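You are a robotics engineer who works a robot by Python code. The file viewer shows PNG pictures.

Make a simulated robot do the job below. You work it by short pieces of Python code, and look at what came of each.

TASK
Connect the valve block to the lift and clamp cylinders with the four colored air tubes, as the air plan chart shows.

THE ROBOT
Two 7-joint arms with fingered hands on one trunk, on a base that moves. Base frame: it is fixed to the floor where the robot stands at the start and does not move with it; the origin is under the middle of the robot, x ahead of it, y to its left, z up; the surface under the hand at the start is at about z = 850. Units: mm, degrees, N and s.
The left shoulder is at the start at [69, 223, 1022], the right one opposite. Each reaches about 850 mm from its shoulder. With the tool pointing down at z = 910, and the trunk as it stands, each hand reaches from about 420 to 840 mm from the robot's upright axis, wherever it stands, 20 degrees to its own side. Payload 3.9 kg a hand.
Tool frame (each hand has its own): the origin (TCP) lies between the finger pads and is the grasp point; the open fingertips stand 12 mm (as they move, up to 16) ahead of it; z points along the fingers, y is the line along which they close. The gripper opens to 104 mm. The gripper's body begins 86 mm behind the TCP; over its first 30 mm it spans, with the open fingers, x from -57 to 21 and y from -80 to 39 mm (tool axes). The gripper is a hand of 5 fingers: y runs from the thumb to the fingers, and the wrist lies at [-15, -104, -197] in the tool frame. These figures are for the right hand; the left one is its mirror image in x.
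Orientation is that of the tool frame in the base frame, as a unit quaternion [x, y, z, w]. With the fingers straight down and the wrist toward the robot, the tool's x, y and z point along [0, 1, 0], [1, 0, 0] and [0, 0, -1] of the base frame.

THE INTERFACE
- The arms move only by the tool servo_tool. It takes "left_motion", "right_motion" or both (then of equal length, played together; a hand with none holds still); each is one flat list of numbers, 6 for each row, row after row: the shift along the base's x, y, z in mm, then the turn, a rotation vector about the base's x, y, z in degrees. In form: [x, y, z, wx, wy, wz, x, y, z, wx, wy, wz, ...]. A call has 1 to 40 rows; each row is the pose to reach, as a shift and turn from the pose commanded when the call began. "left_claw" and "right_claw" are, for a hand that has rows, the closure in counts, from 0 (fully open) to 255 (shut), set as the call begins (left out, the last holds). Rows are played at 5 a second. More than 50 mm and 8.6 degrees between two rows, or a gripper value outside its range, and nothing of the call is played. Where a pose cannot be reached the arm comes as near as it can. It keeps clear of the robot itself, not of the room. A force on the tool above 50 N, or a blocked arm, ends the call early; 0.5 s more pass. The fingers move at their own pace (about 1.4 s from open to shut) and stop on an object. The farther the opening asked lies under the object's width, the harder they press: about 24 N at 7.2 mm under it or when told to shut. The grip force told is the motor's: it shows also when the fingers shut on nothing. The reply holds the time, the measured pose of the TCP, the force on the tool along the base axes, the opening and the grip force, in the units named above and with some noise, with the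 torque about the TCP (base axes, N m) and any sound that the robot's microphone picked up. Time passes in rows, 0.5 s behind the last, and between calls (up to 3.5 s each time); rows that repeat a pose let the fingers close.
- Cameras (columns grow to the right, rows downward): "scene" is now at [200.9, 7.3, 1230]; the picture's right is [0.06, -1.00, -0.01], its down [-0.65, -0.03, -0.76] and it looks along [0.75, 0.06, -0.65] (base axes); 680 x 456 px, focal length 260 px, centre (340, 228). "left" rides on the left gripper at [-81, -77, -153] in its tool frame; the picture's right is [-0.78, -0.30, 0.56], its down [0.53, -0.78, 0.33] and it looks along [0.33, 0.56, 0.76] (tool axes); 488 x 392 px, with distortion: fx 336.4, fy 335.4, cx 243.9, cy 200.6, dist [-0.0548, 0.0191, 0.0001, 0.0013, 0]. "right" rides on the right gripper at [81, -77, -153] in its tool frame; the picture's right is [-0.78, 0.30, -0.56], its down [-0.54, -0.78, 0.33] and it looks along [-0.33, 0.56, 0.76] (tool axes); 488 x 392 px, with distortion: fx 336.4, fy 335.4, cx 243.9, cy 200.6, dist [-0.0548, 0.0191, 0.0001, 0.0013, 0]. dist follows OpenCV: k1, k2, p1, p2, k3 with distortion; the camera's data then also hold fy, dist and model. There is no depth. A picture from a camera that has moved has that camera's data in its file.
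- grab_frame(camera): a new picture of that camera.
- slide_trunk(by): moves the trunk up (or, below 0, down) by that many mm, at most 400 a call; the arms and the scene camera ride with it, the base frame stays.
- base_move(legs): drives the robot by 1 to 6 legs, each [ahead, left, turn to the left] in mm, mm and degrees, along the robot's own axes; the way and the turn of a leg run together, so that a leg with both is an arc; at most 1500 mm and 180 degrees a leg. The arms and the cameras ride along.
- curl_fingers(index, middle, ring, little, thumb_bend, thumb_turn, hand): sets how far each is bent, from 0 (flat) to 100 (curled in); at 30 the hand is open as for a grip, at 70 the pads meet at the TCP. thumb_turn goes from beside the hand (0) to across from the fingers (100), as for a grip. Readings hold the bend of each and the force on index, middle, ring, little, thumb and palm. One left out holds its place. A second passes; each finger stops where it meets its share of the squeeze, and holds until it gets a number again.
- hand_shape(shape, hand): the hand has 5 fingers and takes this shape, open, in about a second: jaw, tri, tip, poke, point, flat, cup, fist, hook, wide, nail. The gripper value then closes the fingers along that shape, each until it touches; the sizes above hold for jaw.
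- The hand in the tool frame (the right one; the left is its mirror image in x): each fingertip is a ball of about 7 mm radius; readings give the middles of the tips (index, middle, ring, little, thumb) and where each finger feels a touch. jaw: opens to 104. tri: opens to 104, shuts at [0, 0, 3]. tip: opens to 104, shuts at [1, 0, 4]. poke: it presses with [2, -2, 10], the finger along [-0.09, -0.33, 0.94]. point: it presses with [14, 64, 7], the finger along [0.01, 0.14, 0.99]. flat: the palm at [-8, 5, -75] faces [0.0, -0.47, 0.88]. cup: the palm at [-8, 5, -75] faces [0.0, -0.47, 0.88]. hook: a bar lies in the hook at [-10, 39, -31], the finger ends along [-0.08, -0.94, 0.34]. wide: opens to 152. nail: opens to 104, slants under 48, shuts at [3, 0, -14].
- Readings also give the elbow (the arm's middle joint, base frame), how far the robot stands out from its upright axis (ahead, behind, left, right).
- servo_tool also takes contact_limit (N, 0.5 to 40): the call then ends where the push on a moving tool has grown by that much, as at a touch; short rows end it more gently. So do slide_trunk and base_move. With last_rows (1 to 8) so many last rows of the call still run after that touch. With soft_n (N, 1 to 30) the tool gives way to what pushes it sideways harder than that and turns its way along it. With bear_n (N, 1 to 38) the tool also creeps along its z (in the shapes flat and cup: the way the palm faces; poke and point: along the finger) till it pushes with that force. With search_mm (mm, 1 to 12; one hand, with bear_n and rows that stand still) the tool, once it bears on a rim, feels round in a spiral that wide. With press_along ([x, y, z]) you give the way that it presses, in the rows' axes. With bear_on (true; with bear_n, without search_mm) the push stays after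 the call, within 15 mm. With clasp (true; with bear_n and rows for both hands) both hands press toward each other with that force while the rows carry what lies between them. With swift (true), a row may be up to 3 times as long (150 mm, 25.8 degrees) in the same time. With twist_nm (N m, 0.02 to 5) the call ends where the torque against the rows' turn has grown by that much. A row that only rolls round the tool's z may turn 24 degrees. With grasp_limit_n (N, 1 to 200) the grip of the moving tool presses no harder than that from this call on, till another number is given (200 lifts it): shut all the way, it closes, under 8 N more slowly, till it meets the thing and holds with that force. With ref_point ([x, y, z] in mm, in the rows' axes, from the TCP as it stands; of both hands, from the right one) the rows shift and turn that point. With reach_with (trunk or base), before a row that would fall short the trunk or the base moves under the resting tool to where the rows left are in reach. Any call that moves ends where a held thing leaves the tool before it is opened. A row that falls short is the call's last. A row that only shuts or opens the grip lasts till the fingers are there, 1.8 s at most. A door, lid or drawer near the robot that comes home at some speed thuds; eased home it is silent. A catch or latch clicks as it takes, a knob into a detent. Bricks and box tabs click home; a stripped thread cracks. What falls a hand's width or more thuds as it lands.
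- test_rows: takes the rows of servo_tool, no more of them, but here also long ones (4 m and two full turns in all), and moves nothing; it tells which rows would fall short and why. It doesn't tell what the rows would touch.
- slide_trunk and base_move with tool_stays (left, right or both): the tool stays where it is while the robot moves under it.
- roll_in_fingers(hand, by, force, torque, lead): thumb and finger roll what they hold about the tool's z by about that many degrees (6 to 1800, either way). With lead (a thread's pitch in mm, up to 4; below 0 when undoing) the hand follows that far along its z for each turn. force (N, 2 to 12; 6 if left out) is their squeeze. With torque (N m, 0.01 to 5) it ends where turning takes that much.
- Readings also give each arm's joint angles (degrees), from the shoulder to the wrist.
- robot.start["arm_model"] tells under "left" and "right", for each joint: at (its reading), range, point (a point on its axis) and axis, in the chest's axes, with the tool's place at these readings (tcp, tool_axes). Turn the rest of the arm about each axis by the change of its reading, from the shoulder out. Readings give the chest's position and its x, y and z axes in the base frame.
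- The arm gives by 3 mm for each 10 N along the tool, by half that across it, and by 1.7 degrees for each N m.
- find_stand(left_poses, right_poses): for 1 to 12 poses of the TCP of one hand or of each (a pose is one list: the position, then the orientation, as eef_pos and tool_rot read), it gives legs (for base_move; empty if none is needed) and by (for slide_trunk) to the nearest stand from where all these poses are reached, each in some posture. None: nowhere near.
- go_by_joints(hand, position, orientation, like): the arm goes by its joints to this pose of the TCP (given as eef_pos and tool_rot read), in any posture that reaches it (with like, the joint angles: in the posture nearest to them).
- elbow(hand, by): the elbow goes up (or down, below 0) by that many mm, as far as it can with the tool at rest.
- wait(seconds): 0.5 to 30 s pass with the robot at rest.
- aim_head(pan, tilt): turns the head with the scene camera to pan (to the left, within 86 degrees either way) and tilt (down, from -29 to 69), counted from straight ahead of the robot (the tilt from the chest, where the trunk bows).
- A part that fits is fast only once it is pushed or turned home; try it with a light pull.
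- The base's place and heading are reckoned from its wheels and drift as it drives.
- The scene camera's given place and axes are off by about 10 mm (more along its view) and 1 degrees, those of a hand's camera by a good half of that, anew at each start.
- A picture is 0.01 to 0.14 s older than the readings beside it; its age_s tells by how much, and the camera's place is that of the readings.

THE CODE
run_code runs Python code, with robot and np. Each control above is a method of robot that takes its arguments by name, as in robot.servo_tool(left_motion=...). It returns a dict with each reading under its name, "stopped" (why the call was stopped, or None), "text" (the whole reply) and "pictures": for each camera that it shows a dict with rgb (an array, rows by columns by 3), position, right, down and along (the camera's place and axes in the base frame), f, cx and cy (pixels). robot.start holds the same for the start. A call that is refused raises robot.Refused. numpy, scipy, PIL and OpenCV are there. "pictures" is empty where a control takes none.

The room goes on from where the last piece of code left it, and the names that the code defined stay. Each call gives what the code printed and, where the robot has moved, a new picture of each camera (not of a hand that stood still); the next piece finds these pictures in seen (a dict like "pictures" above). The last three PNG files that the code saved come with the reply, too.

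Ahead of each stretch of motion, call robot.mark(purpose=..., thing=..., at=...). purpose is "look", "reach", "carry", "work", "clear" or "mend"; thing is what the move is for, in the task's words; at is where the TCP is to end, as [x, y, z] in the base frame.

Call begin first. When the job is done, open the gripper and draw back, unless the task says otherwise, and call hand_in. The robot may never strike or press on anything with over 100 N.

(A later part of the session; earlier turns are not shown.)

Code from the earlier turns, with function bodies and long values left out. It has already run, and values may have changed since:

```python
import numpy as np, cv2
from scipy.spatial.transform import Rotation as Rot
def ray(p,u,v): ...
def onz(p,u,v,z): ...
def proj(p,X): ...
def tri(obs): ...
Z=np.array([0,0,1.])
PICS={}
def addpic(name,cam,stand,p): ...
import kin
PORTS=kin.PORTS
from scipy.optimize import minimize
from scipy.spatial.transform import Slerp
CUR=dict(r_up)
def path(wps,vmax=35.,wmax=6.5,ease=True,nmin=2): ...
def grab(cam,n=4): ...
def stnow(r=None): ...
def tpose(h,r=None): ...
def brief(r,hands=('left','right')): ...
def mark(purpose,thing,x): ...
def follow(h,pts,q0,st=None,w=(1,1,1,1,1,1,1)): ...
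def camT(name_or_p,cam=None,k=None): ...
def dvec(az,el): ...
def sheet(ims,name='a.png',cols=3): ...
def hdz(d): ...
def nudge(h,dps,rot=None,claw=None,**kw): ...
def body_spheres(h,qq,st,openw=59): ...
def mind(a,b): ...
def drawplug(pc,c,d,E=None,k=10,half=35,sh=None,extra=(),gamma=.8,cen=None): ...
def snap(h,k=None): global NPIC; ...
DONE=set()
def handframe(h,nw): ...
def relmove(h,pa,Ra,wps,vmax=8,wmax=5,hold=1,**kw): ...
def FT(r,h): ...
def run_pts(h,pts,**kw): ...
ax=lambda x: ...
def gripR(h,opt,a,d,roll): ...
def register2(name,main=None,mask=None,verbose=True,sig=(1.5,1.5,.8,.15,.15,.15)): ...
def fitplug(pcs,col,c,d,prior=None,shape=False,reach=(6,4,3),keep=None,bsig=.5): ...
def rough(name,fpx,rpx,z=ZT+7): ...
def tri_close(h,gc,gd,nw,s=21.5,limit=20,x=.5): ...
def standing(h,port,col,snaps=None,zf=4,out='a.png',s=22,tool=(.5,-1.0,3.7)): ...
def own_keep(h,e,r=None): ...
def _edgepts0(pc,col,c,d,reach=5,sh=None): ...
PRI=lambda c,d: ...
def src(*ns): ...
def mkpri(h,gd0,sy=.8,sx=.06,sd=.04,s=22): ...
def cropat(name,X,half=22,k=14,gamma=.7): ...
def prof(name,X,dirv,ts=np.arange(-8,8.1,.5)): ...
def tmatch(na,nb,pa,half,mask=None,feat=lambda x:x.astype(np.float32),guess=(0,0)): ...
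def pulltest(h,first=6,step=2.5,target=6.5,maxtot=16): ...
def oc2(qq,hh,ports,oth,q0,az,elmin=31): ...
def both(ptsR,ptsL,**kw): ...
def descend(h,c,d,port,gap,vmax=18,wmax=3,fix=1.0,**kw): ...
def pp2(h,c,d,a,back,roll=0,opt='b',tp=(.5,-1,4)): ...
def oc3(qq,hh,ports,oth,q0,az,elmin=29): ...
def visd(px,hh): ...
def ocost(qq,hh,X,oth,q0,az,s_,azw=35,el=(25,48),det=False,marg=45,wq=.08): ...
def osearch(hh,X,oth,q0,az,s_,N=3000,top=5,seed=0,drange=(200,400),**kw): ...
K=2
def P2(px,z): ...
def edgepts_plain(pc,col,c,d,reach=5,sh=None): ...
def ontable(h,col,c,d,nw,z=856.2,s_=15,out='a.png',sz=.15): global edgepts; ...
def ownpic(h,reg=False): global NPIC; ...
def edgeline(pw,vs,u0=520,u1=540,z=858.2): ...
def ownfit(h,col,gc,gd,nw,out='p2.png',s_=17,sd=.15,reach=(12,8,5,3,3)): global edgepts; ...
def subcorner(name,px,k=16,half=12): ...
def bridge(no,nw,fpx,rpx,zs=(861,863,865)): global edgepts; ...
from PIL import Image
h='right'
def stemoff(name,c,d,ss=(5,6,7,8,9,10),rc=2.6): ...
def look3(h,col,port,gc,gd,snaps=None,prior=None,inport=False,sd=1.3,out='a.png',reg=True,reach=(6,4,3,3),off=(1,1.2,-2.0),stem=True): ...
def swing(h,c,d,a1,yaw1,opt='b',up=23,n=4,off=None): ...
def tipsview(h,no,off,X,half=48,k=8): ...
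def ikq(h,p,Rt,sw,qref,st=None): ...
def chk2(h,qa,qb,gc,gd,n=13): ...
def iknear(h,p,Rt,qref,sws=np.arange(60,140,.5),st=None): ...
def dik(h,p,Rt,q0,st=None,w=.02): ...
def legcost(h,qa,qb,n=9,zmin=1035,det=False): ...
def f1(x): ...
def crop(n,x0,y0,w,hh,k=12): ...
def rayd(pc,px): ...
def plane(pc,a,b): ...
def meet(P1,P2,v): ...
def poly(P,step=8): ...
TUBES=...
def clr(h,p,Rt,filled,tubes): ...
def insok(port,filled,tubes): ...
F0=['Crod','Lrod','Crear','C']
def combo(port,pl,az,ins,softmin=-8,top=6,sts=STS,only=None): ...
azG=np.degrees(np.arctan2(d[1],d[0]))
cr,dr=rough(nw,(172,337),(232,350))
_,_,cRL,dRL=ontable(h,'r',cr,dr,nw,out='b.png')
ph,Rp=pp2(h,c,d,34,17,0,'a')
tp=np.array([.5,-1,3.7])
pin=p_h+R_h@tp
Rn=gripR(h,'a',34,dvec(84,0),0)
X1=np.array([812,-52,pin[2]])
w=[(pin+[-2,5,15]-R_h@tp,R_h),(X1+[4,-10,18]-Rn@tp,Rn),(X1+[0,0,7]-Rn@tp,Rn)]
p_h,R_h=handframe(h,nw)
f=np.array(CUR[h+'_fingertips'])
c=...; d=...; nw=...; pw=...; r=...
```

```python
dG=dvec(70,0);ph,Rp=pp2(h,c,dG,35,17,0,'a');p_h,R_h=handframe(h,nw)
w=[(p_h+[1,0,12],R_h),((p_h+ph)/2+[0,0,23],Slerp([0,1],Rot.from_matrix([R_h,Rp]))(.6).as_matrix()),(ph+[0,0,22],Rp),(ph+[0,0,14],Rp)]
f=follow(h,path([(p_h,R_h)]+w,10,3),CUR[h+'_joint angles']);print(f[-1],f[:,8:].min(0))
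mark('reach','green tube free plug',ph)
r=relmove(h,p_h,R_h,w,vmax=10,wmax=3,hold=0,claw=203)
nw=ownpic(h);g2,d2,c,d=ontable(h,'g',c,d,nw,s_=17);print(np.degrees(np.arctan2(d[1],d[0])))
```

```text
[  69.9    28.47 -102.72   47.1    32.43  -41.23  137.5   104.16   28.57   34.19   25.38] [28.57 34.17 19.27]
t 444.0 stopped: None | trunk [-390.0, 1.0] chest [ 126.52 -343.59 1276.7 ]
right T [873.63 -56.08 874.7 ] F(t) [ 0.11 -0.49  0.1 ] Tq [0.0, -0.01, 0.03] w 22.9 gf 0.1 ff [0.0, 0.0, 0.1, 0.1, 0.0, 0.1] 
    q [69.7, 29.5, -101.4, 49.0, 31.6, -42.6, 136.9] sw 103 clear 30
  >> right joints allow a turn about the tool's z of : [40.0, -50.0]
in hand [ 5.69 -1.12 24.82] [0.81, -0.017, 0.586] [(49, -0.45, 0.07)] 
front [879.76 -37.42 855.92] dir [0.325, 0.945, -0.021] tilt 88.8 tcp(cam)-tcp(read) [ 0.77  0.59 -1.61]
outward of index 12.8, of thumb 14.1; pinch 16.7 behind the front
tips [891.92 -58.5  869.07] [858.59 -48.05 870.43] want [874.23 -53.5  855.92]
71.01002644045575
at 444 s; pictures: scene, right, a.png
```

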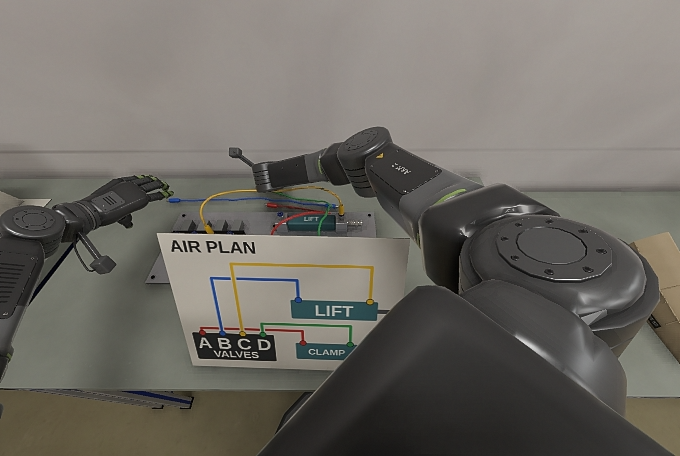

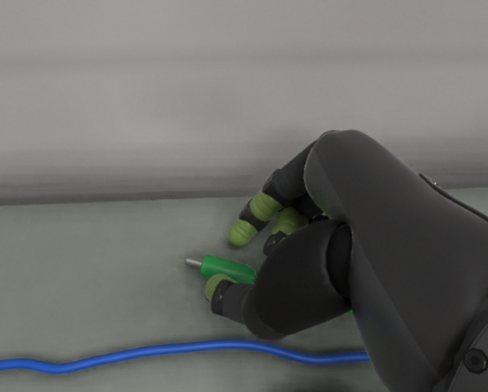

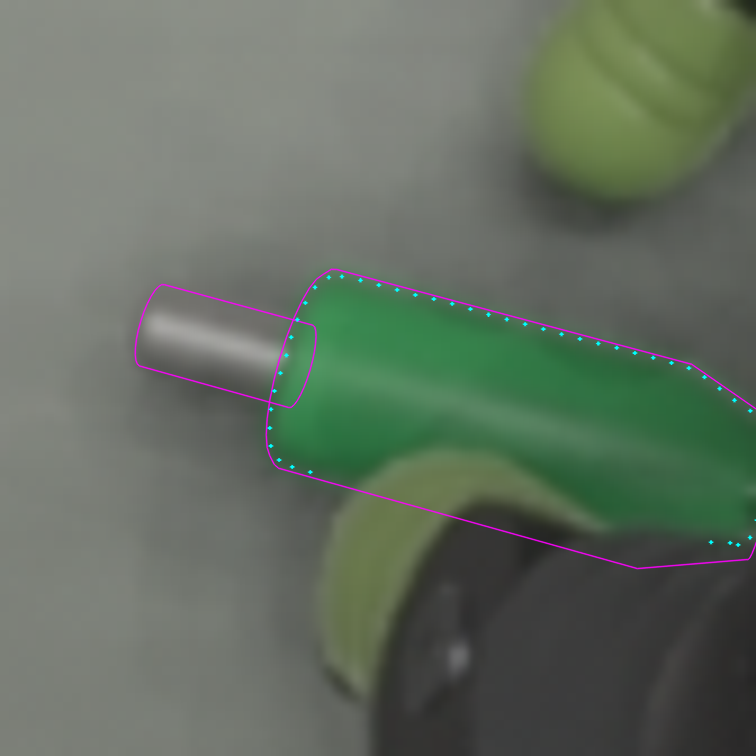

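```python
p_,R_=tpose(h);ax=hdz(d)*np.sign(np.cross(hdz(d),R_[:,1])@-Z);rv=ax*3
zz=(3,6,8.5,10,11.5,13,14.5,16,17.5)
r=nudge(h,[[-.8,-.2,-z_] for z_ in zz],[rv*min(1,z_/8) for z_ in zz],contact_limit=4.5);print(r[h+'_fingertips'][0],r[h+'_fingertips'][4])
if r['stopped']:
    r=nudge(h,[[0,0,-1],[0,0,-2],[0,0,-2],[0,0,-2]],claw=255,grasp_limit_n=9);print(r[h+'_fingertips'][0],r[h+'_fingertips'][4],FT(r,h))
nw=ownpic(h);g2,d2,c,d=ontable(h,'g',c,d,nw,s_=17);gc,gd,_,_=ownfit(h,'g',g2,d2,nw,s_=17,out=None)
```

```text
t 446.2 stopped: stopped in row 9 (right hand): the force on the tool changed by as much as was asked; the commanded pose now lies on the row's line, as far along as the tool got | trunk [-390.0, 1.0] chest [ 124.68 -343.53 1275.1 ]
right T [874.92 -55.9  862.4 ] F(t) [-0.62 -0.16  2.8 ] Tq [0.0, -0.02, 0.0] w 19.5 gf 0.1 ff [3.3, 0.1, 0.0, 0.0, 0.1, 0.0] 
    q [68.4, 28.6, -99.9, 45.7, 35.0, -39.8, 134.2] sw 102 clear 22
  >> right_touch : [[-5.1, 16.6, 11.2], None, None, None, None]
  >> right joints allow a turn about the tool's z of : [30.0, -40.0]
  >> stopped in row 9 (right hand) : the force on the tool changed by as much as was asked; the commanded pose now lies on the row's line, as far along as the tool got
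[-0.4, 16.2, 3.6] [-0.2, -17.4, 3.1]
t 447.6 stopped: None | trunk [-390.0, 1.0] chest [ 125.09 -343.6  1275.1 ]
right T [874.63 -56.31 862.  ] F(t) [ 0.16 -0.62  3.4 ] Tq [0.0, -0.01, -0.02] w 9.5 gf 9.2 ff [9.9, 0.0, 0.0, 0.0, 7.6, 0.0] 
    q [68.2, 28.3, -99.8, 44.9, 35.1, -39.4, 134.0] sw 102 clear 21
  >> left_mean force : [-0.13, -0.1, 0.18]
  >> right_mean force : [1.09, -0.41, 4.04]
  >> right_touch : [[-0.3, 6.5, 6.5], None, None, None, [-0.4, -7.9, 3.5]]
  >> right joints allow a turn about the tool's z of : [30.0, -40.0]
[0.5, 10.0, 3.4] [-0.5, -13.7, 3.0] [ 0.83 -0.82  4.04]
in hand [13.21 -1.77 15.56] [0.804, -0.038, 0.593] [(48, -0.47, 0.09)] 
front [882.04 -36.43 855.9 ] dir [0.309, 0.951, -0.023] tilt 88.7 tcp(cam)-tcp(read) [ 2.48  0.67 -1.01]
outward of index 2.3, of thumb 2.0; pinch 17.9 behind the front
tips [887.18 -56.84 858.01] [864.59 -49.63 858.91] want [876.78 -52.59 855.9 ]
in hand [13.41 -2.18 14.48] [0.784, -0.02, 0.621] [(48, -0.52, 0.1)] 
front [881.55 -36.72 856.92] dir [0.325, 0.944, -0.058] tilt 86.7 tcp(cam)-tcp(read) [ 2.48  0.67 -1.01]
outward of index 0.7, of thumb 0.4; pinch 17.5 behind the front
at 448 s; pictures: scene, right, a.png
```

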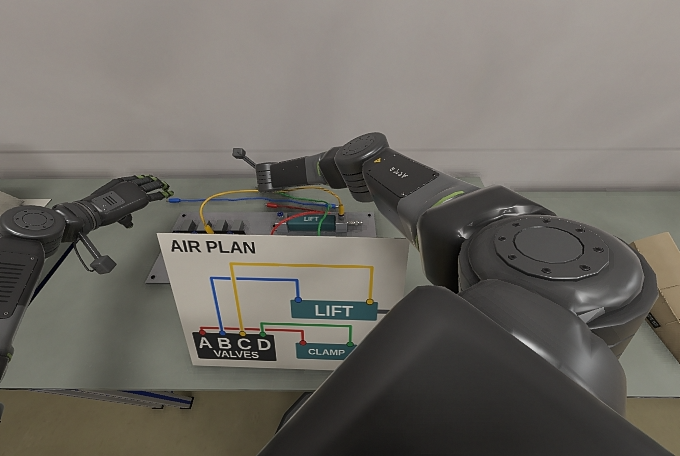

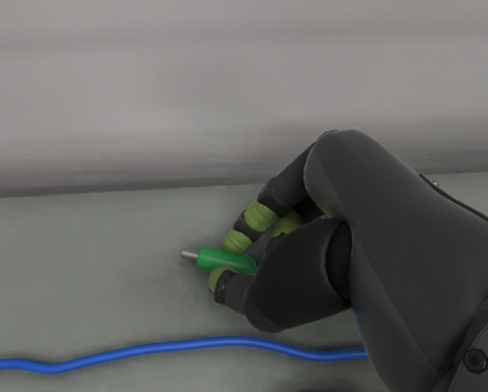

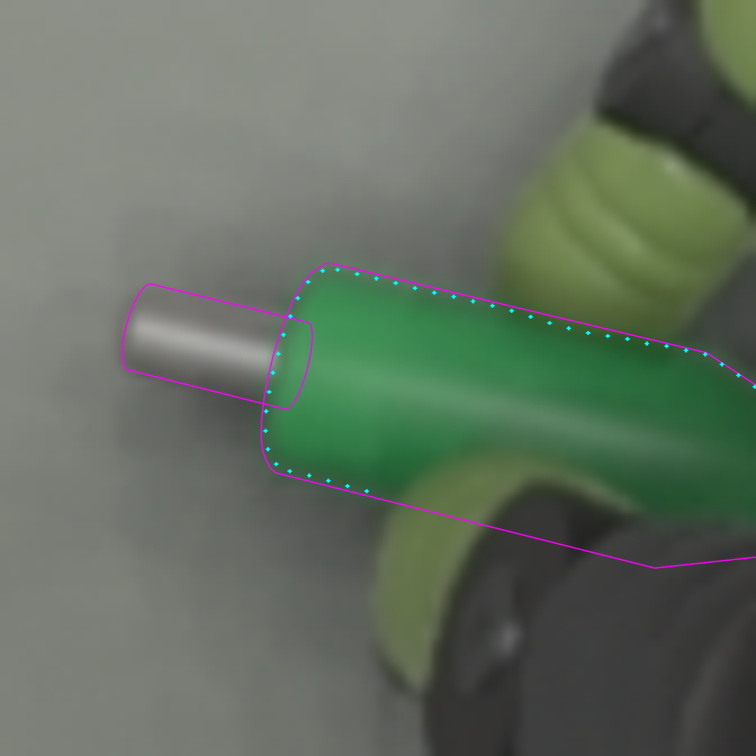

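```python
np.set_printoptions(precision=1,suppress=True,linewidth=170)
def simul(h,pts,q0=None,every=3,tubes=None,other=None):
    st=stnow();qq=np.array(CUR[h+'_joint angles'] if q0 is None else q0,float);out=[];oh='left' if h=='right' else 'right';ob=body_spheres(oh,CUR[oh+'_joint angles'] if other is None else other,st)
    for i,(p_,R_) in enumerate(pts):
        qq=dik(h,p_,R_,qq);S_,E_,W_,pp,_=kin.fk(h,qq,st)
        out.append([*p_,*qq,kin.swivel(h,S_,E_,W_,st),kin.armclear(S_,E_[None],W_)[0],*clr(h,p_,R_,sorted(DONE),list(TUBES.values()) if tubes is None else tubes),mind(body_spheres(h,qq,st,20),ob)])
    out=np.array(out)
    if every: print('   x y z | q1..q7 | sw arm big low soft other');print(np.r_[out[::every],out[-1:]])
    print('rows',len(pts),'min',out[:,11:].min(0),'limit margin',np.minimum(out[:,3:10]-kin.LO,kin.HI-out[:,3:10]).min(0));return out
gc=(gc+g2)/2;gd=d2.copy();tpG=gc-17.7*gd;print(tpG)
p0,R0=tpose(h);RL_=gripR(h,'a',36,dvec(82,0),0);pLr=np.array(PORTS['Lrear'])+[0,0,7]-RL_@tpG;sl=Slerp([0,1],Rot.from_matrix([R0,RL_]))
w=[(p0,R0),(p0+[-3,-3,30],sl(.05).as_matrix()),(np.array([835,-80,985.]),sl(.4).as_matrix()),(np.array([760,-120,1025.]),sl(.75).as_matrix()),(pLr+[2,2,60],RL_),(pLr+[0,0,14],RL_)]
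ptsG=path(w,20,3);o=simul(h,ptsG)
Ri=kin.insR(h,kin.plugdir(h,'a',32),62);pB=np.array(PORTS['D'])+[0,-3,80];qB=ikq(h,pB,Ri,112,[88,45,-117,90,0,15,10]);print(qB)
qU=dik(h,pLr+[-5,20,110],RL_,o[-1,3:10]);print(qU);print(chk2(h,qU,qB,gc,gd,11))
```

```text
[-0.9 -1.3  4.5]
   x y z | q1..q7 | sw arm big low soft other
[[ 874.1  -57.   870.4   69.1   29.   -99.7   45.9   35.9  -39.9  132.9  101.8   25.2   31.7   21.7  -10.1  162.7]
 [ 864.8  -63.9  922.7   74.3   36.6  -99.6   60.6   35.9  -46.3  132.5  100.6   49.3   40.2   74.    24.9  177.6]
 [ 843.4  -75.4  973.4   79.3   43.7  -99.3   75.    36.1  -52.5  131.9   99.1   68.9   60.6  119.5   46.8  196. ]
 [ 805.3  -95.7 1009.    82.5   51.   -99.1   90.3   34.8  -58.6  133.    97.8   85.7   97.6  120.4   49.4  198.1]
 [ 758.2 -121.  1024.9   83.6   57.3  -99.3  104.6   31.9  -63.9  135.8   96.9   97.5  104.7  118.5   41.7  207.3]
 [ 716.5 -145.7  998.4   79.7   61.1 -101.2  113.8   24.1  -65.3  141.4   98.2   56.4   58.8   89.5   10.1  227.3]
 [ 710.5 -150.4  948.9   73.8   59.5 -103.3  111.    16.4  -62.4  146.7  100.6   47.8   50.2   46.8   -5.7  236.6]
 [ 710.5 -150.4  942.3   73.1   59.1 -103.5  110.3   15.5  -62.   147.4  100.9   49.1   51.5   40.8   -8.1  235.4]]
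rows 20 min [ 25.2  31.7  21.7 -10.1 162.7] limit margin [ 86.4  52.   43.5  30.2 127.9  49.6  24.6]
[  88.1   48.9 -118.7   91.3   15.6   14.    -4.2]
[ 83.8  59.9 -98.8 116.2  29.6 -69.8 138.3]
[[   0.   705.5 -130.4 1038.3  625.8 -143.9 1209.7   84.2   -0.4   65.6   67.9  123.4]
 [  10.   696.7 -112.1 1027.3  605.4 -130.2 1192.3   98.5   -6.4   66.6   68.9  117.6]
 [  20.   688.9  -97.1 1017.2  584.7 -125.2 1172.8  112.1  -13.2   68.8   71.1  115.1]
 [  30.   682.5  -84.6 1008.2  566.5 -128.6 1151.4  125.   -20.9   72.2   55.9  112.3]
 [  40.   677.4  -73.9 1000.3  553.5 -138.8 1128.2  137.1  -29.6   76.7   36.5  111.3]
 [  50.   673.4  -64.3  993.8  547.7 -153.9 1103.7  148.4  -39.1   82.2   31.2  103.7]
 [  60.   669.9  -55.2  988.9  550.3 -171.3 1079.   159.   -49.3   88.6   43.2   97.8]
 [  70.   666.2  -46.4  985.8  561.4 -188.2 1055.   168.7  -60.1   94.4   64.7   94.6]
 [  80.   661.4  -38.   984.4  580.1 -202.1 1033.   177.2  -71.4   93.7   91.8   94.8]
 [  90.   654.7  -30.4  984.9  604.6 -210.8 1014.2 -179.6  -82.9   93.2  113.6   80.7]
 [ 100.   645.6  -24.3  987.2  632.5 -212.9  999.5   35.9  -85.1   92.8  104.6   73.3]]
at 448 s; pictures: none, as the robot has not moved
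```

```python
np.set_printoptions(precision=2,suppress=True,linewidth=170)
mark('carry','green tube plug toward valve port D',pLr)
r=run_pts(h,ptsG,right_claw=255,grasp_limit_n=21)
nw=ownpic(h,reg=True);gc,gd,c,d=ownfit(h,'g',gc,gd,nw,s_=17.5,sd=.15)
```

```text
t 452.1 stopped: None | trunk [-390.0, 1.0] chest [ 126.62 -343.85 1276.9 ]
right T [ 707.89 -151.27  939.8 ] F(t) [ 0.81 -1.13  0.3 ] Tq [0.02, 0.01, 0.01] w 9.5 gf 9.8 ff [7.6, 0.0, 0.0, 0.0, 7.3, 0.0] 
    q [72.3, 59.0, -103.7, 110.9, 14.6, -62.7, 148.1] sw 101 clear 46
  >> right_touch : [[0.6, 5.2, 4.5], None, None, None, [0.7, -6.6, 4.8]]
  >> right joints allow a turn about the tool's z of : [100.0, -70.0]
[2.0, 10.5, 3.3] [-0.3, -12.4, 2.2]
w157 no ports
in hand [13.6  -2.16 16.33] [0.824, -0.07, 0.563] [(44, -0.46, 0.13)] 
front [ 709.54 -132.22  933.49] dir [0.07, 0.997, 0.026] tilt 91.5 tcp(cam)-tcp(read) [ 0.93 -1.63 -1.03]
outward of index 4.3, of thumb 3.9; pinch 18.2 behind the front
at 454 s; pictures: scene, right, p2.png
```

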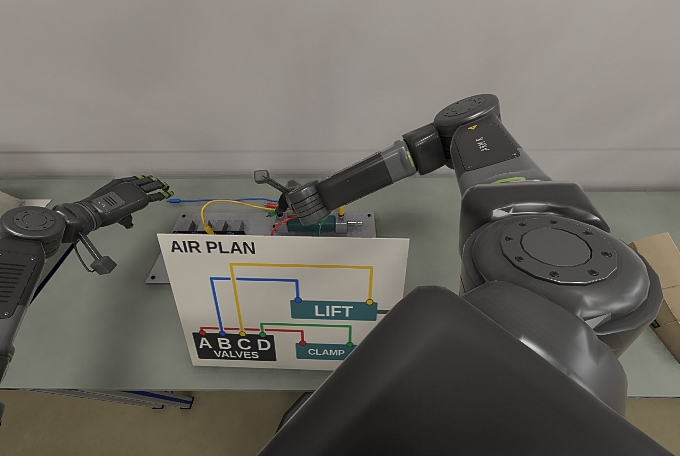

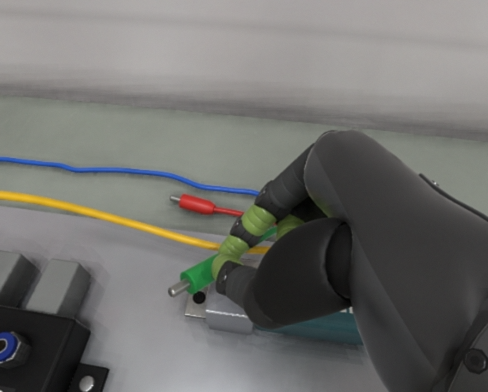

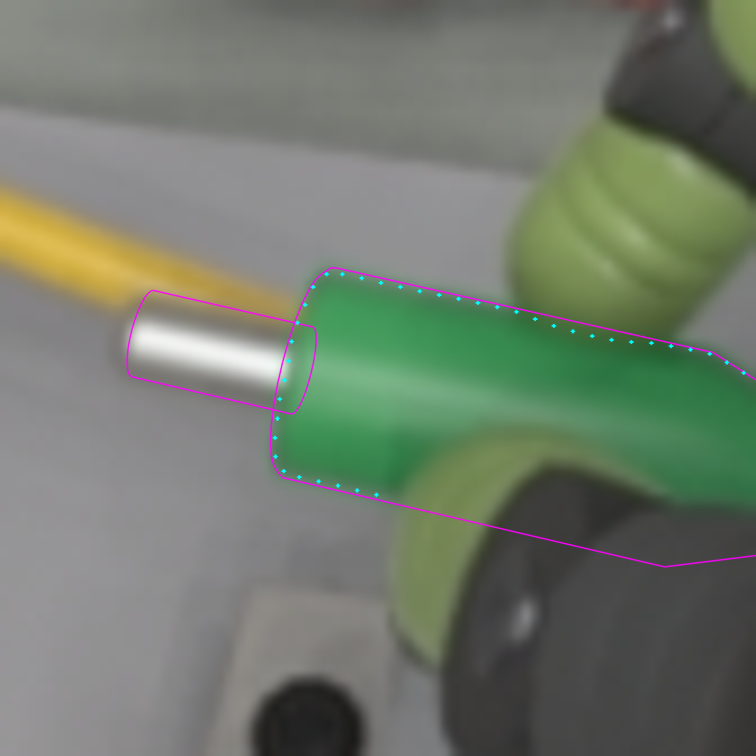

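```python
r=robot.wait(seconds=.5);brief(r,[h]);print(r[h+'_fingertips'],r.get('heard'))
no,nw=snap(h);ps=grab('scene',8);addpic('s158','scene',K,ps)
im=(255*(PICS[nw][2]['rgb']/255.)**.75).astype(np.uint8);Image.fromarray(im[180:360,120:380]).resize((1300,900),Image.LANCZOS).save('a.png')
im=(255*(ps['rgb']/255.)**.75).astype(np.uint8);Image.fromarray(im[165:245,230:360]).resize((1300,800),Image.LANCZOS).save('b.png')
Image.fromarray(PICS[no][2]['rgb']).save('c.png')
```

```text
t 455.4 stopped: None | trunk [-390.0, 1.0] chest [ 126.63 -344.08 1276.9 ]
right T [ 707.91 -151.71  939.8 ] F(t) [ 1.13 -0.18  0.2 ] Tq [0.01, 0.01, 0.01] w 0.0 gf 21.0 ff [0.0, 0.0, 0.0, 0.0, 0.0, 0.0] 
    q [72.3, 59.0, -103.6, 111.0, 14.7, -62.7, 148.1] sw 101 clear 45
  >> left_mean force : [0.33, 0.37, -0.01]
  >> right_mean force : [0.29, 0.07, 0.08]
[[3.1, 2.2, 3.9], [-7.8, -3.9, -52.9], [-24.6, -6.5, -61.0], [-37.0, -6.9, -66.1], [-2.9, -5.0, 2.1]] None
at 455 s; pictures: scene, right, a.png, b.png, c.png
```

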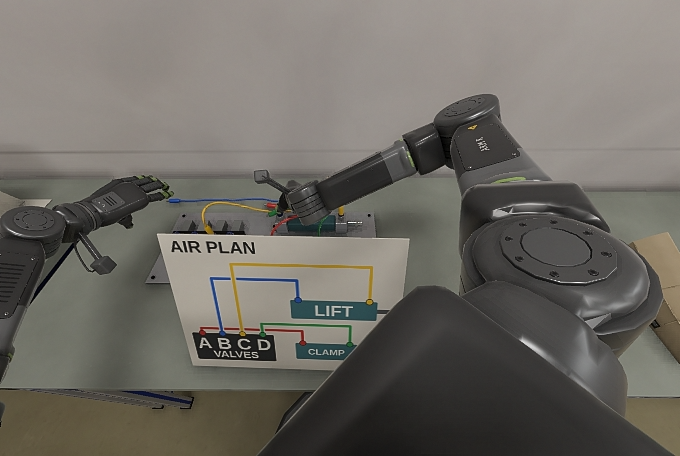

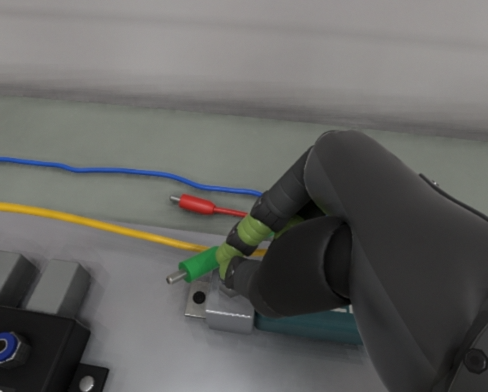

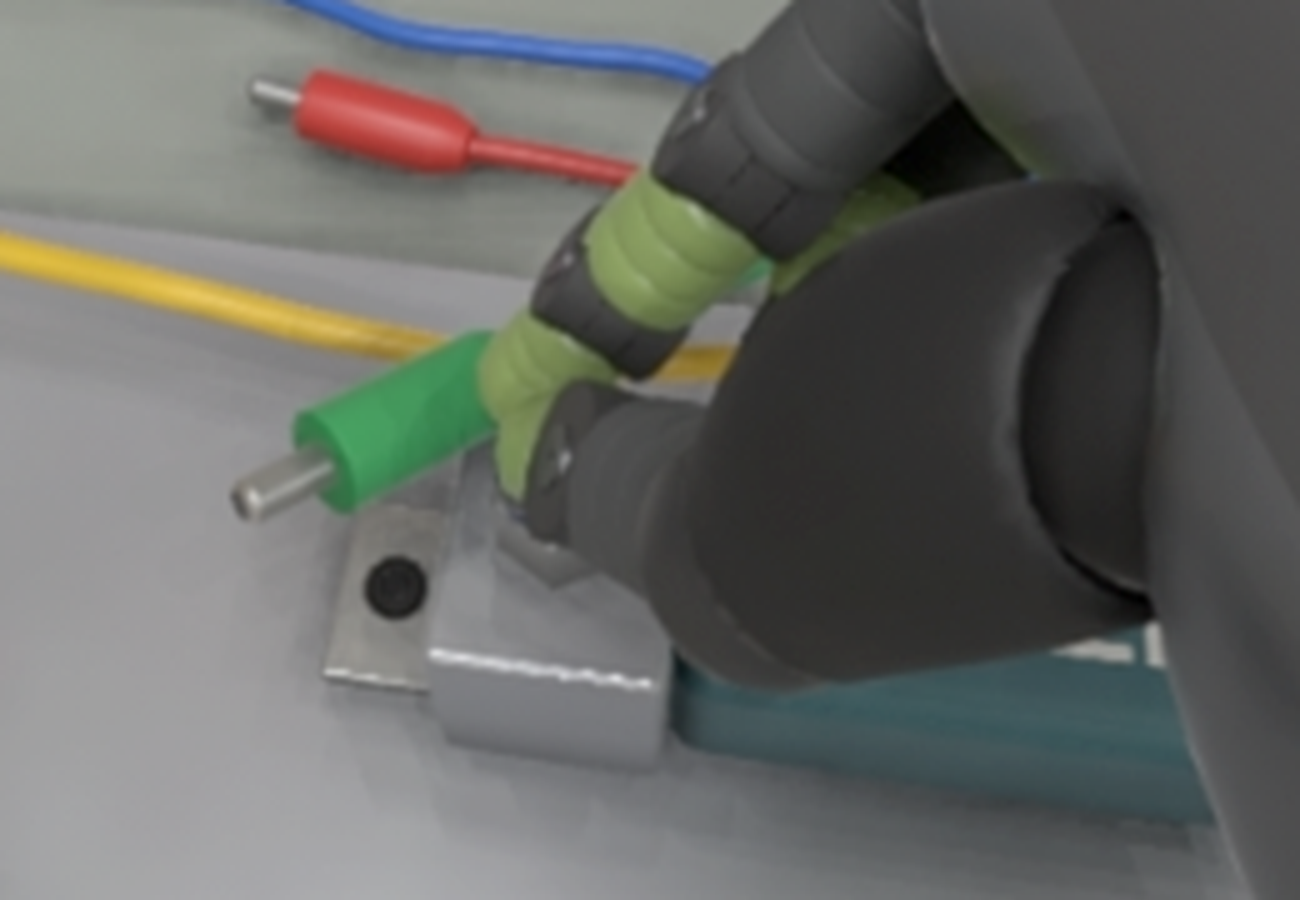

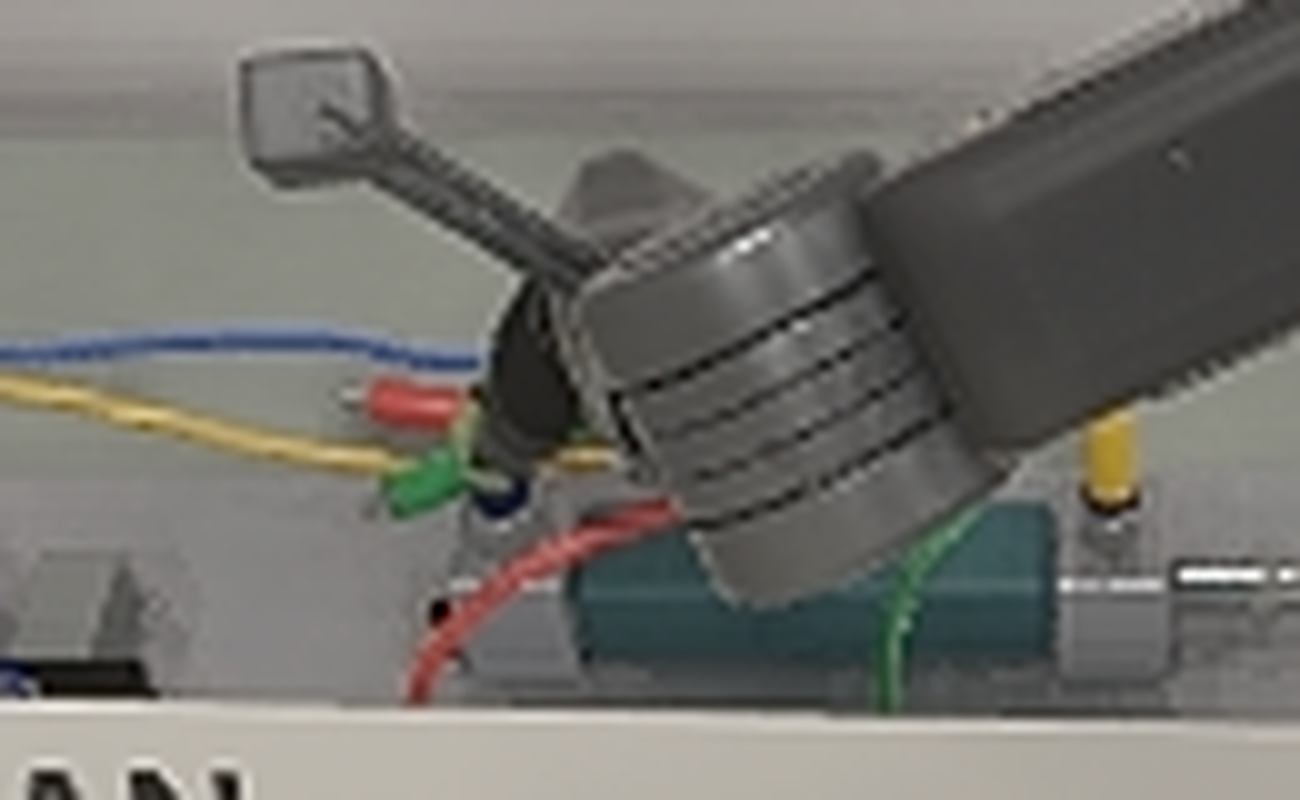

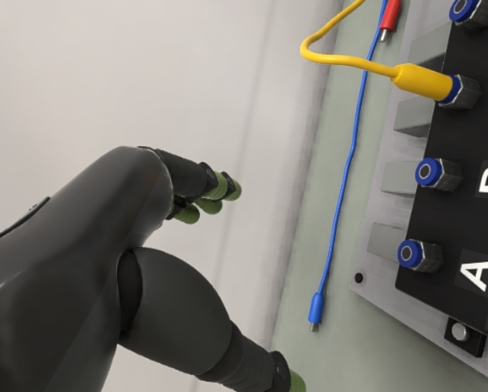

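```python
pw=camT(nw);psc=camT('s158');print(proj(psc,np.array(PORTS['Lrear'])),proj(pw,np.array(PORTS['Lrear'])),proj(pw,np.array(PORTS['D'])))
Xf,e=tri([(pw,184.8,271.3),(psc,269.2,214.3)]);print(Xf,e)
Xr,e=tri([(pw,215,256),(psc,276.8,211.3)]);print(Xr,e)
d=(Xf-Xr)/np.linalg.norm(Xf-Xr)
c,d,sh,E,info=fitplug([pw],'g',Xf,d,prior=lambda c,d:list((c-Xf)/6),reach=(7,5,3,3));print(c,d,info,np.degrees(np.arctan2(d[1],d[0])))
sheet([drawplug(pw,c,d,E[0],k=9,half=42),drawplug(psc,c,d,None,k=24,half=15.75)],'a.png')
p_h,R_h=handframe(h,nw);f=np.array(CUR[h+'_fingertips']);print(p_h+f@R_h.T)
for a,b in (((125,226),(238,203.8)),((190,244),(264,209.8)),((252,247),(288,210.7))):
    Py=plane(psc,(255,208.2),(268,210.8)) if a[0]<200 else plane(psc,(284,210.8),(292,210.7));o,dr=ray(pw,*a);print('yellow',o+dr*(Py[1]-Py[0]@o)/(Py[0]@dr))
```

```text
[[279.13 213.7 ]] [[226.16 272.25]] [[ -3.89 344.51]]
[ 704.55 -122.75  919.94] [0.6, 0.6]
[ 720.91 -138.91  914.06] [0.3, 0.3]
[ 704.31 -122.    918.06] [-0.7   0.69  0.19] [(40, -0.48, 0.09)] 135.06493339833335
[[ 711.56 -148.46  937.51]
 [ 699.69 -189.28  977.19]
 [ 694.56 -207.1   973.93]
 [ 692.34 -219.96  970.81]
 [ 703.6  -153.32  935.46]]
yellow [733.45 -71.47 913.48]
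yellow [ 734.77 -116.06  898.27]
yellow [ 742.4  -160.3   892.93]
at 455 s; pictures: a.png
```

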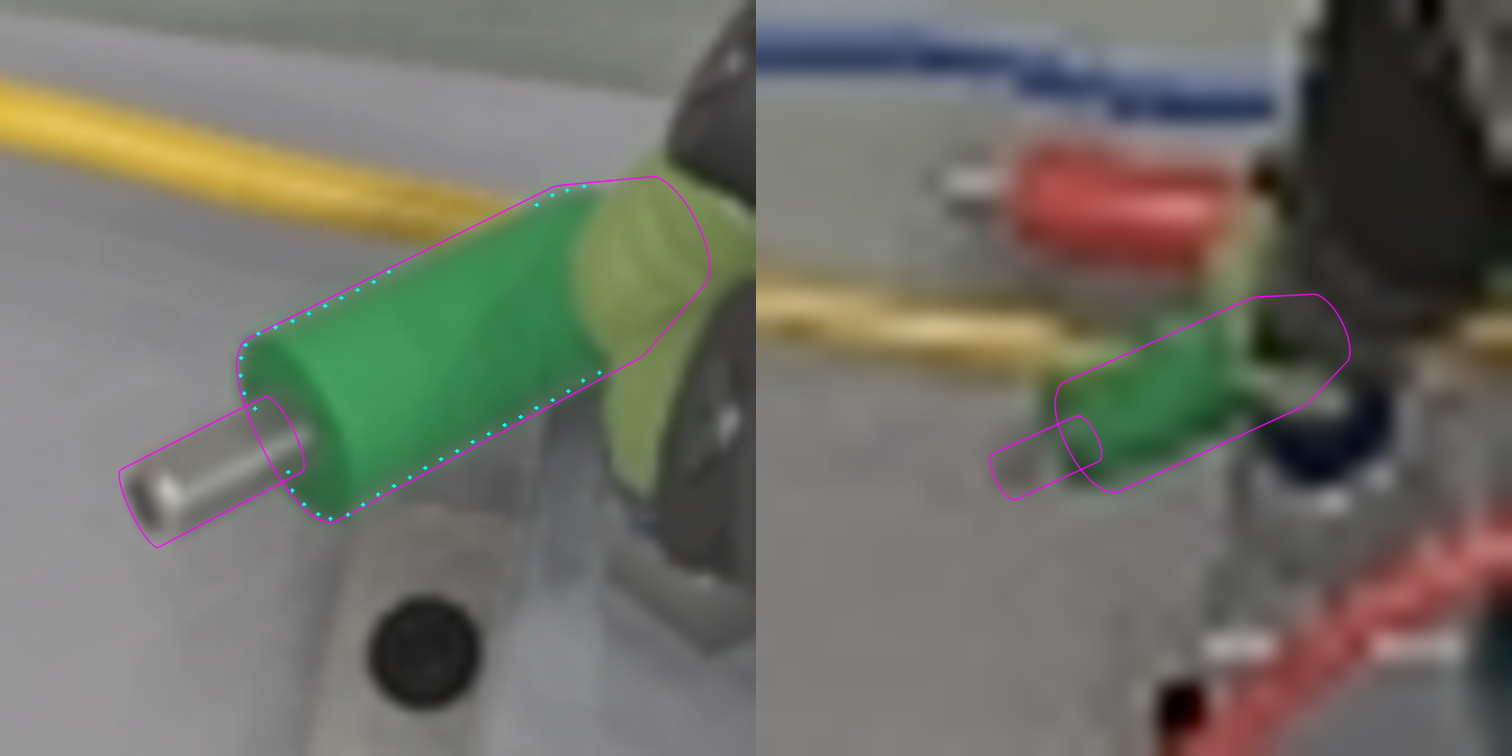

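```python
tp=np.array([.5,-1,3.7]);Rn=gripR(h,'a',36,dvec(125,0),0);X1=np.array([716,-134,975.])
w=[(p_h+[0,0,18],Slerp([0,1],Rot.from_matrix([R_h,Rn]))(.15).as_matrix()),(X1-Rn@tp,Rn)]
pts=path([(p_h,R_h)]+w,10,4.5);o=simul(h,pts,every=0);print(o[-1])
mark('mend','green plug that slipped out of the tips',X1-Rn@tp)
r=relmove(h,p_h,R_h,w,vmax=10,wmax=4.5,hold=2,claw=180)
```

```text
rows 12 min [ 49.82  52.27  42.63 -11.36 217.29] limit margin [ 65.67  80.29   8.64  32.43 109.37  54.1   25.42]
[ 718.3  -135.54  977.7   104.33   58.42 -138.36   95.12   54.63   -5.12   93.77  122.12  127.17  154.07   72.2     0.55  217.29]
t 458.4 stopped: None | trunk [-390.0, 1.0] chest [ 126.94 -344.11 1276.4 ]
right T [ 718.85 -132.51  980.8 ] F(t) [ 0.78 -0.46  0.4 ] Tq [0.04, -0.01, -0.01] w 31.3 gf 0.1 ff [0.1, 0.0, 0.0, 0.1, 0.0, 0.0] 
    q [101.0, 60.3, -132.5, 95.5, 64.2, -7.9, 81.6] sw 118 clear 123
  >> left_mean force : [0.11, -0.01, 0.07]
  >> right_mean force : [0.02, -0.02, 0.28]
  >> right joints allow a turn about the tool's z of : [160.0, -110.0]
at 458 s; pictures: scene, right
```

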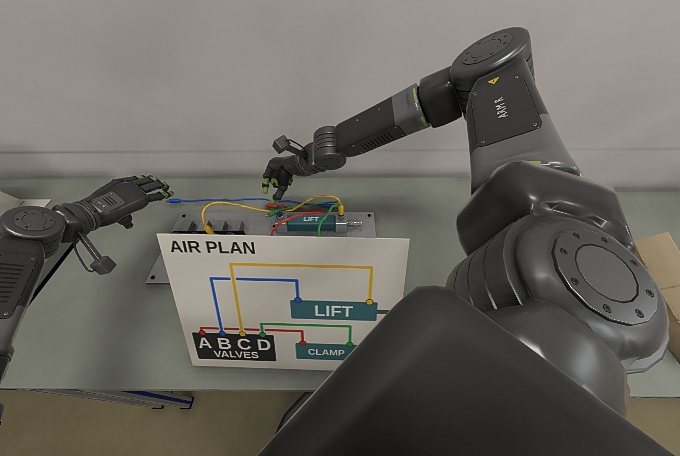

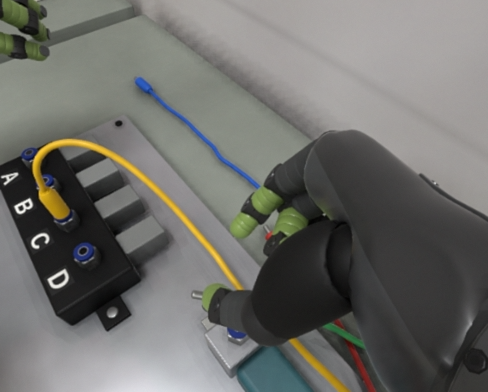

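```python
nw0='w158';nw=ownpic(h,reg=True);ps=grab('scene',12);addpic('s159','scene',K,ps)
im=(255*(PICS[nw][2]['rgb']/255.)**.75).astype(np.uint8);Image.fromarray(im[240:392,160:400]).resize((1320,836),Image.LANCZOS).save('a.png')
im=(255*(ps['rgb']/255.)**.75).astype(np.uint8);Image.fromarray(im[180:240,245:355]).resize((1430,780),Image.LANCZOS).save('b.png')
pw=camT(nw);print(proj(pw,np.array([c+11*d,c,PORTS['Lrear']])))
print(tri([(pw,191.5,293),(camT(nw0),168.5,280.3)]))
```

```text
w159 pe [0.52, -0.73, 0.09, 0.02, 0.01, 0.01] {'D': [0.0, -0.0]}
[[193.23 295.61]
 [208.4  298.6 ]
 [236.34 324.26]]
(array([ 695.67, -115.61,  925.99]), [1.3, 1.3])
at 458 s; pictures: a.png, b.png
```

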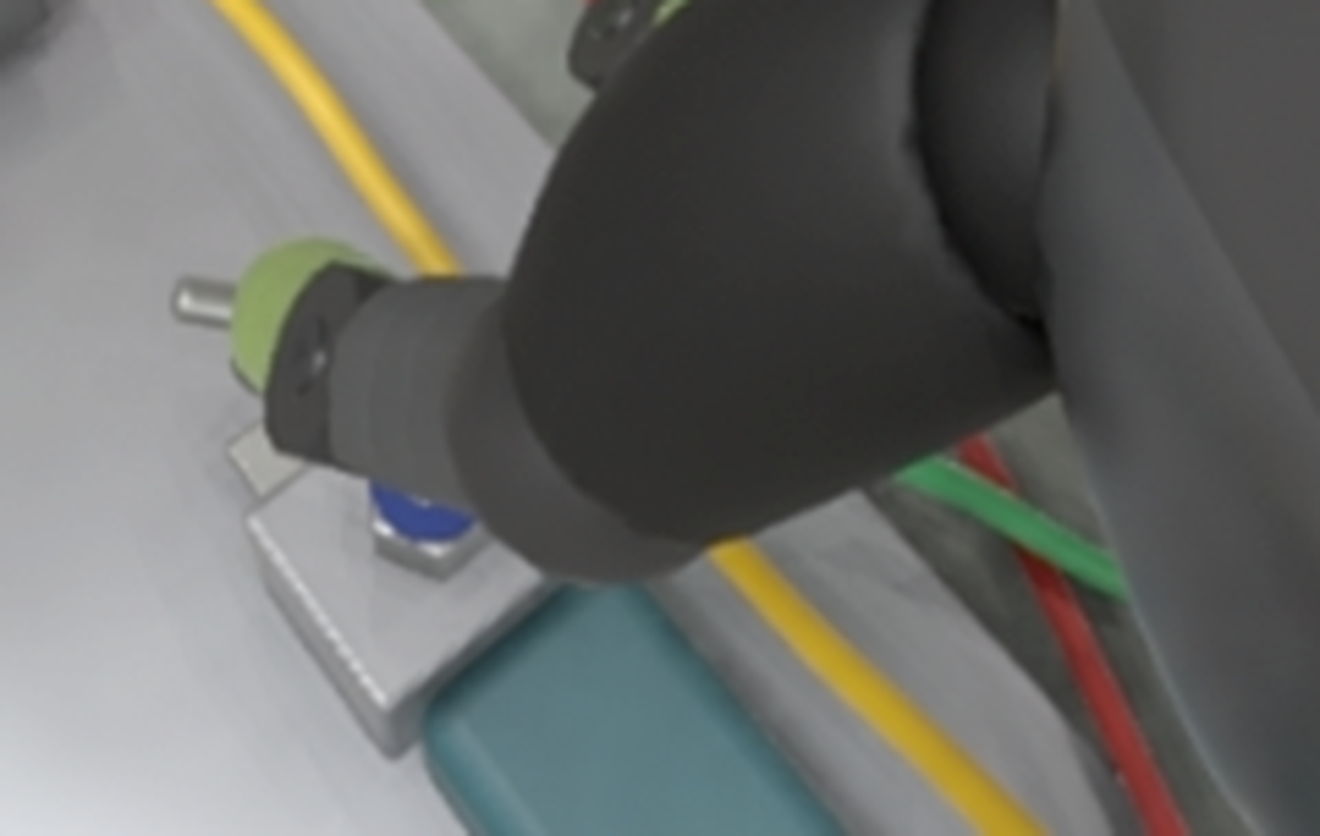

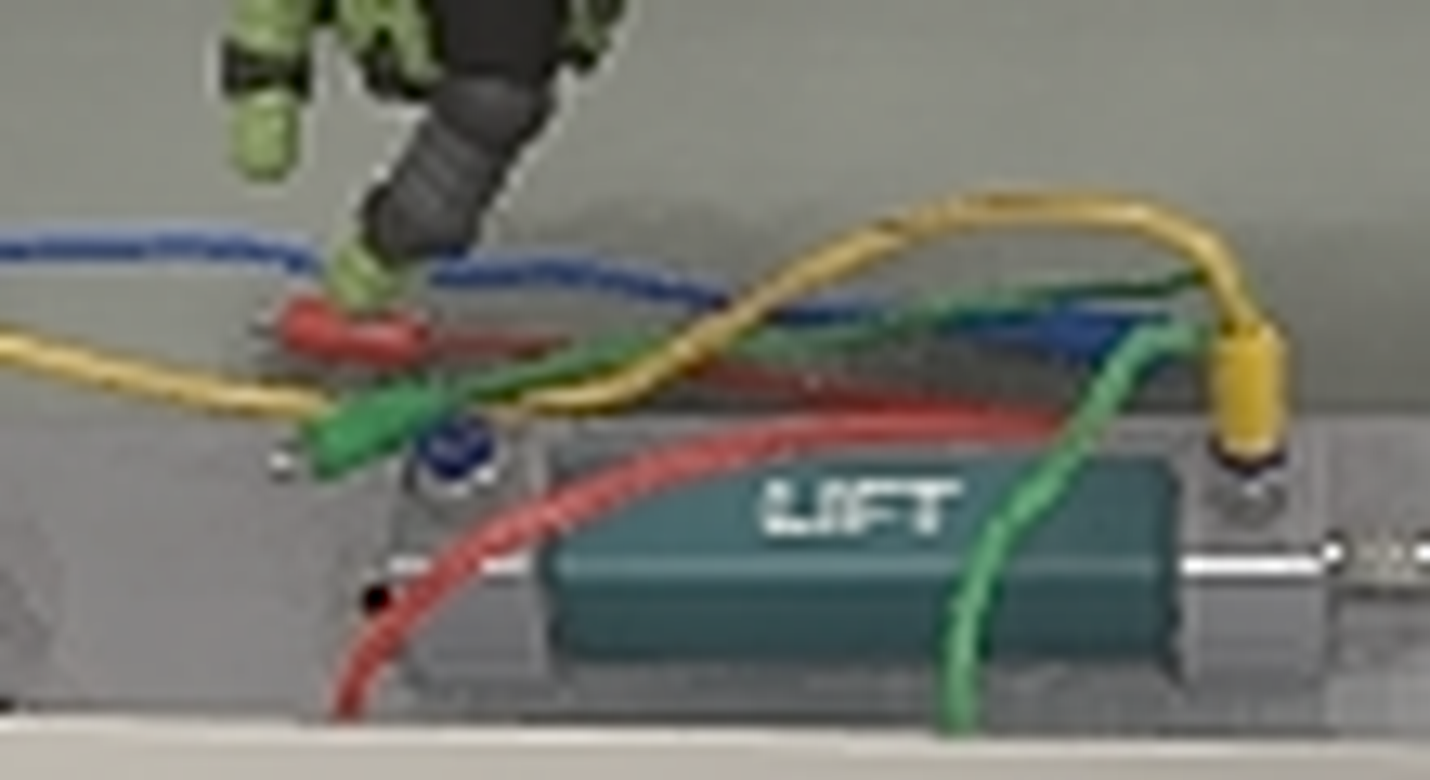

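```python
np.set_printoptions(precision=1,suppress=True,linewidth=170)
st=stnow();qL=np.array(CUR['left_joint angles']);qref=[88,45,-117,90,0,15,10]
bs=[]
for a_,yaw,dz in ((22,70,22),(32,62,22),(32,62,80)):
    Ri=kin.insR(h,kin.plugdir(h,'a',a_),yaw);q_=ikq(h,np.array(PORTS['D'])+[0,-3,dz],Ri,105,qref);bs.append(body_spheres(h,q_,st,openw=25));print(q_)
oth=(np.concatenate([b[0] for b in bs]),np.concatenate([b[1] for b in bs]))
X2=np.array([np.array(PORTS['D'])+o_ for o_ in ([0,0,0],[0,0,60],[0,-15,-10])]+[[712,-130,920],[712,-135,945]])
o=minimize(lambda x:ocost(x,'left',X2,oth,qL,152,st,azw=12,el=(20,38),marg=50,wq=.25),qL+[0,-8,0,0,0,0,0],method='BFGS',options=dict(maxiter=100));qLt=o.x;ocost(qLt,'left',X2,oth,qL,152,st,det=True)
res=osearch('left',X2,oth,qL,152,st,N=1500,top=3,drange=(200,300),azw=12,el=(20,38),marg=50,wq=.25)
```

```text
[  67.3   47.  -103.    78.    12.5   28.8  -21.5]
[  72.4   47.5 -105.9   84.7    2.6   15.2   -0.3]
[  81.1   50.8 -108.4   91.5  -10.1   13.4   17.4]
 q [63.1, 1.5, -49.7, 42.5, 98.3, -48.6, -103.7] tcp [ 668.1   71.1 1017.5] cam [ 483.1   71.2 1057.9] 
    px [[446, 135], [358, 113], [460, 116], [374, 40], [348, 27]] dist 240 el 39 az 150 clear 35 50 77 cost 81
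 q [62.9, 1.5, -49.3, 42.5, 98.0, -48.7, -103.7] tcp [ 668.    71.2 1017.5] cam [ 482.9   71.3 1057.8] 
    px [[446, 135], [358, 113], [460, 116], [374, 40], [348, 27]] dist 240 el 39 az 150 clear 35 50 78 cost 84
 q [63.3, 1.2, -49.5, 41.7, 98.5, -48.9, -104.5] tcp [ 669.2   70.9 1017.4] cam [ 484.1   71.9 1057.6] 
    px [[446, 134], [358, 112], [460, 115], [373, 40], [347, 27]] dist 240 el 39 az 150 clear 35 50 79 cost 84
 q [63.0, 1.9, -50.2, 43.0, 98.5, -48.2, -103.1] tcp [ 667.4   71.2 1017.6] cam [ 482.4   70.6 1058.2] 
    px [[446, 136], [359, 113], [460, 117], [374, 40], [349, 27]] dist 241 el 39 az 151 clear 35 50 77 cost 84
 q [62.2, 11.8, -62.3, 58.0, 104.2, -35.2, -90.2] tcp [ 644.6   73.9 1019. ] cam [ 459.8   54.9 1056.2] 
    px [[443, 152], [360, 126], [460, 134], [393, 42], [368, 27]] dist 250 el 37 az 158 clear 35 50 56 cost 90
at 458 s; pictures: none, as the robot has not moved
```

```python
TUBES['y']=poly([(645,27,940),(648,27,965),(675,24,988),(715,-5,965),(733,-71,915),(740,-150,897),(742,-230,950),(720,-295,988),(712,-318,950)])
fl=np.array(CUR['left_fingertips']);p0L,R0L=tpose('left')
for q_ in (qLt,np.array([62.2,11.8,-62.3,58,104.2,-35.2,-90.2])):
    _,_,_,pL,RL=kin.fk('left',q_,st);ft=pL+fl@RL.T;print(ft,np.linalg.norm(ft[:,None]-TUBES['y'][None],axis=-1).min(1),np.round(clr('left',pL,RL,sorted(DONE),[TUBES['y']])))
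    ptsL=path([(p0L,R0L),((p0L+pL)/2+[0,0,10],Slerp([0,1],Rot.from_matrix([R0L,RL]))(.5).as_matrix()),(pL,RL)],14,3.5);o=simul('left',ptsL,every=0);print(o[-1])
```

```text
[[ 695.5   20.4 1029.1]
 [ 705.6   29.6 1039.4]
 [ 713.1   37.2 1053.2]
 [ 707.5   47.3 1075.1]
 [ 640.9  119.4  998.3]] [44.2 57.9 74.6 95.3 96.6] [59. 77. 44.]
rows 9 min [ 96.   59.3  77.   44.2 158.5] limit margin [105.8  24.6  95.8  36.6  65.6  66.5  68.3]
[ 668.1   71.1 1017.5   63.1    1.6  -49.8   42.5   98.4  -48.5 -103.7   45.    96.    59.3   77.    44.2  158.5]
[[ 677.3   27.7 1034.6]
 [ 686.    38.7 1044.4]
 [ 692.2   48.1 1057.7]
 [ 684.9   58.9 1078.7]
 [ 612.3  117.2  995.8]] [ 46.9  59.1  75.5  97.8 101.3] [40. 78. 53.]
rows 8 min [ 96.7  40.1  77.7  53.3 175.2] limit margin [106.2  27.5  94.7  37.8  70.2  74.1  78.2]
[ 644.5   73.8 1018.9   57.9    9.1  -52.    58.    93.8  -40.5  -88.8   48.    96.7   40.1   77.7   53.3  175.2]
at 458 s; pictures: none, as the robot has not moved
```

```python
np.set_printoptions(precision=2,suppress=True,linewidth=170)
c=np.array([703.5,-122.5,921.]);d=np.array([-.69,.68,.24]);d/=np.linalg.norm(d)
p0,R0=tpose(h);Rn=gripR(h,'a',36,dvec(120,0),0);X1=c-11*d+[0,0,24]
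ptsR=path([(p0,R0),(X1-Rn@tp-[1,0,-1],Rn)],7,3);o=simul(h,ptsR,every=0);print(o[-1])
mark('mend','green plug hanging beside the lift fitting',X1-Rn@tp)
r=both(ptsR,ptsL,right_claw=190)
no,nw=snap(h);register2(no,'D',sig=(2.5,2.5,1.2,.2,.2,.2));register2(nw,None,sig=(3,3,1.5,.2,.2,.2));Image.fromarray(PICS[no][2]['rgb']).resize((976,784),Image.LANCZOS).save('b.png')
```

```text
rows 8 min [102.7  139.78  39.68  26.68 214.28] limit margin [ 70.15  83.31  15.9   47.83 100.97  98.63  73.12]
[ 712.26 -131.73  946.05   81.61   62.68 -111.74   96.17   41.45  -16.37   98.88  108.52  102.7   139.78   39.68   26.68  220.94]
t 460.5 stopped: None | trunk [-390.0, 1.0] chest [ 126.68 -344.21 1276.4 ]
left T [ 642.09   74.17 1018.2 ] F(t) [ 0.1  -0.26 -0.4 ] Tq [-0.01, -0.01, 0.01] w 103.5 gf 0.0 ff [0.1, 0.0, 0.0, 0.1, 0.1, 0.0] 
    q [57.3, 9.5, -51.5, 59.3, 92.4, -40.8, -87.5] sw 48 clear 96
right T [ 710.72 -131.82  943.  ] F(t) [-0.15  0.4  -0.5 ] Tq [-0.01, 0.04, -0.01] w 25.1 gf 0.1 ff [0.0, 0.0, 0.0, 0.0, 0.0, 0.0] 
    q [80.4, 63.0, -110.6, 96.2, 42.1, -16.1, 97.9] sw 108 clear 102
  >> left joints allow a turn about the tool's z of : [70.0, -20.0]
  >> right joints allow a turn about the tool's z of : [160.0, -120.0]
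o160 pe [-1.26, 2.5, -0.91, 0.0, 0.03, 0.11] {'B': [-0.2, 0.2], 'D': [0.0, -0.0]}
w160 pe [-0.96, -0.27, -0.12, 0.0, -0.02, 0.0] {'D': [-0.0, -0.0]}
at 460 s; pictures: scene, right, left, b.png
```

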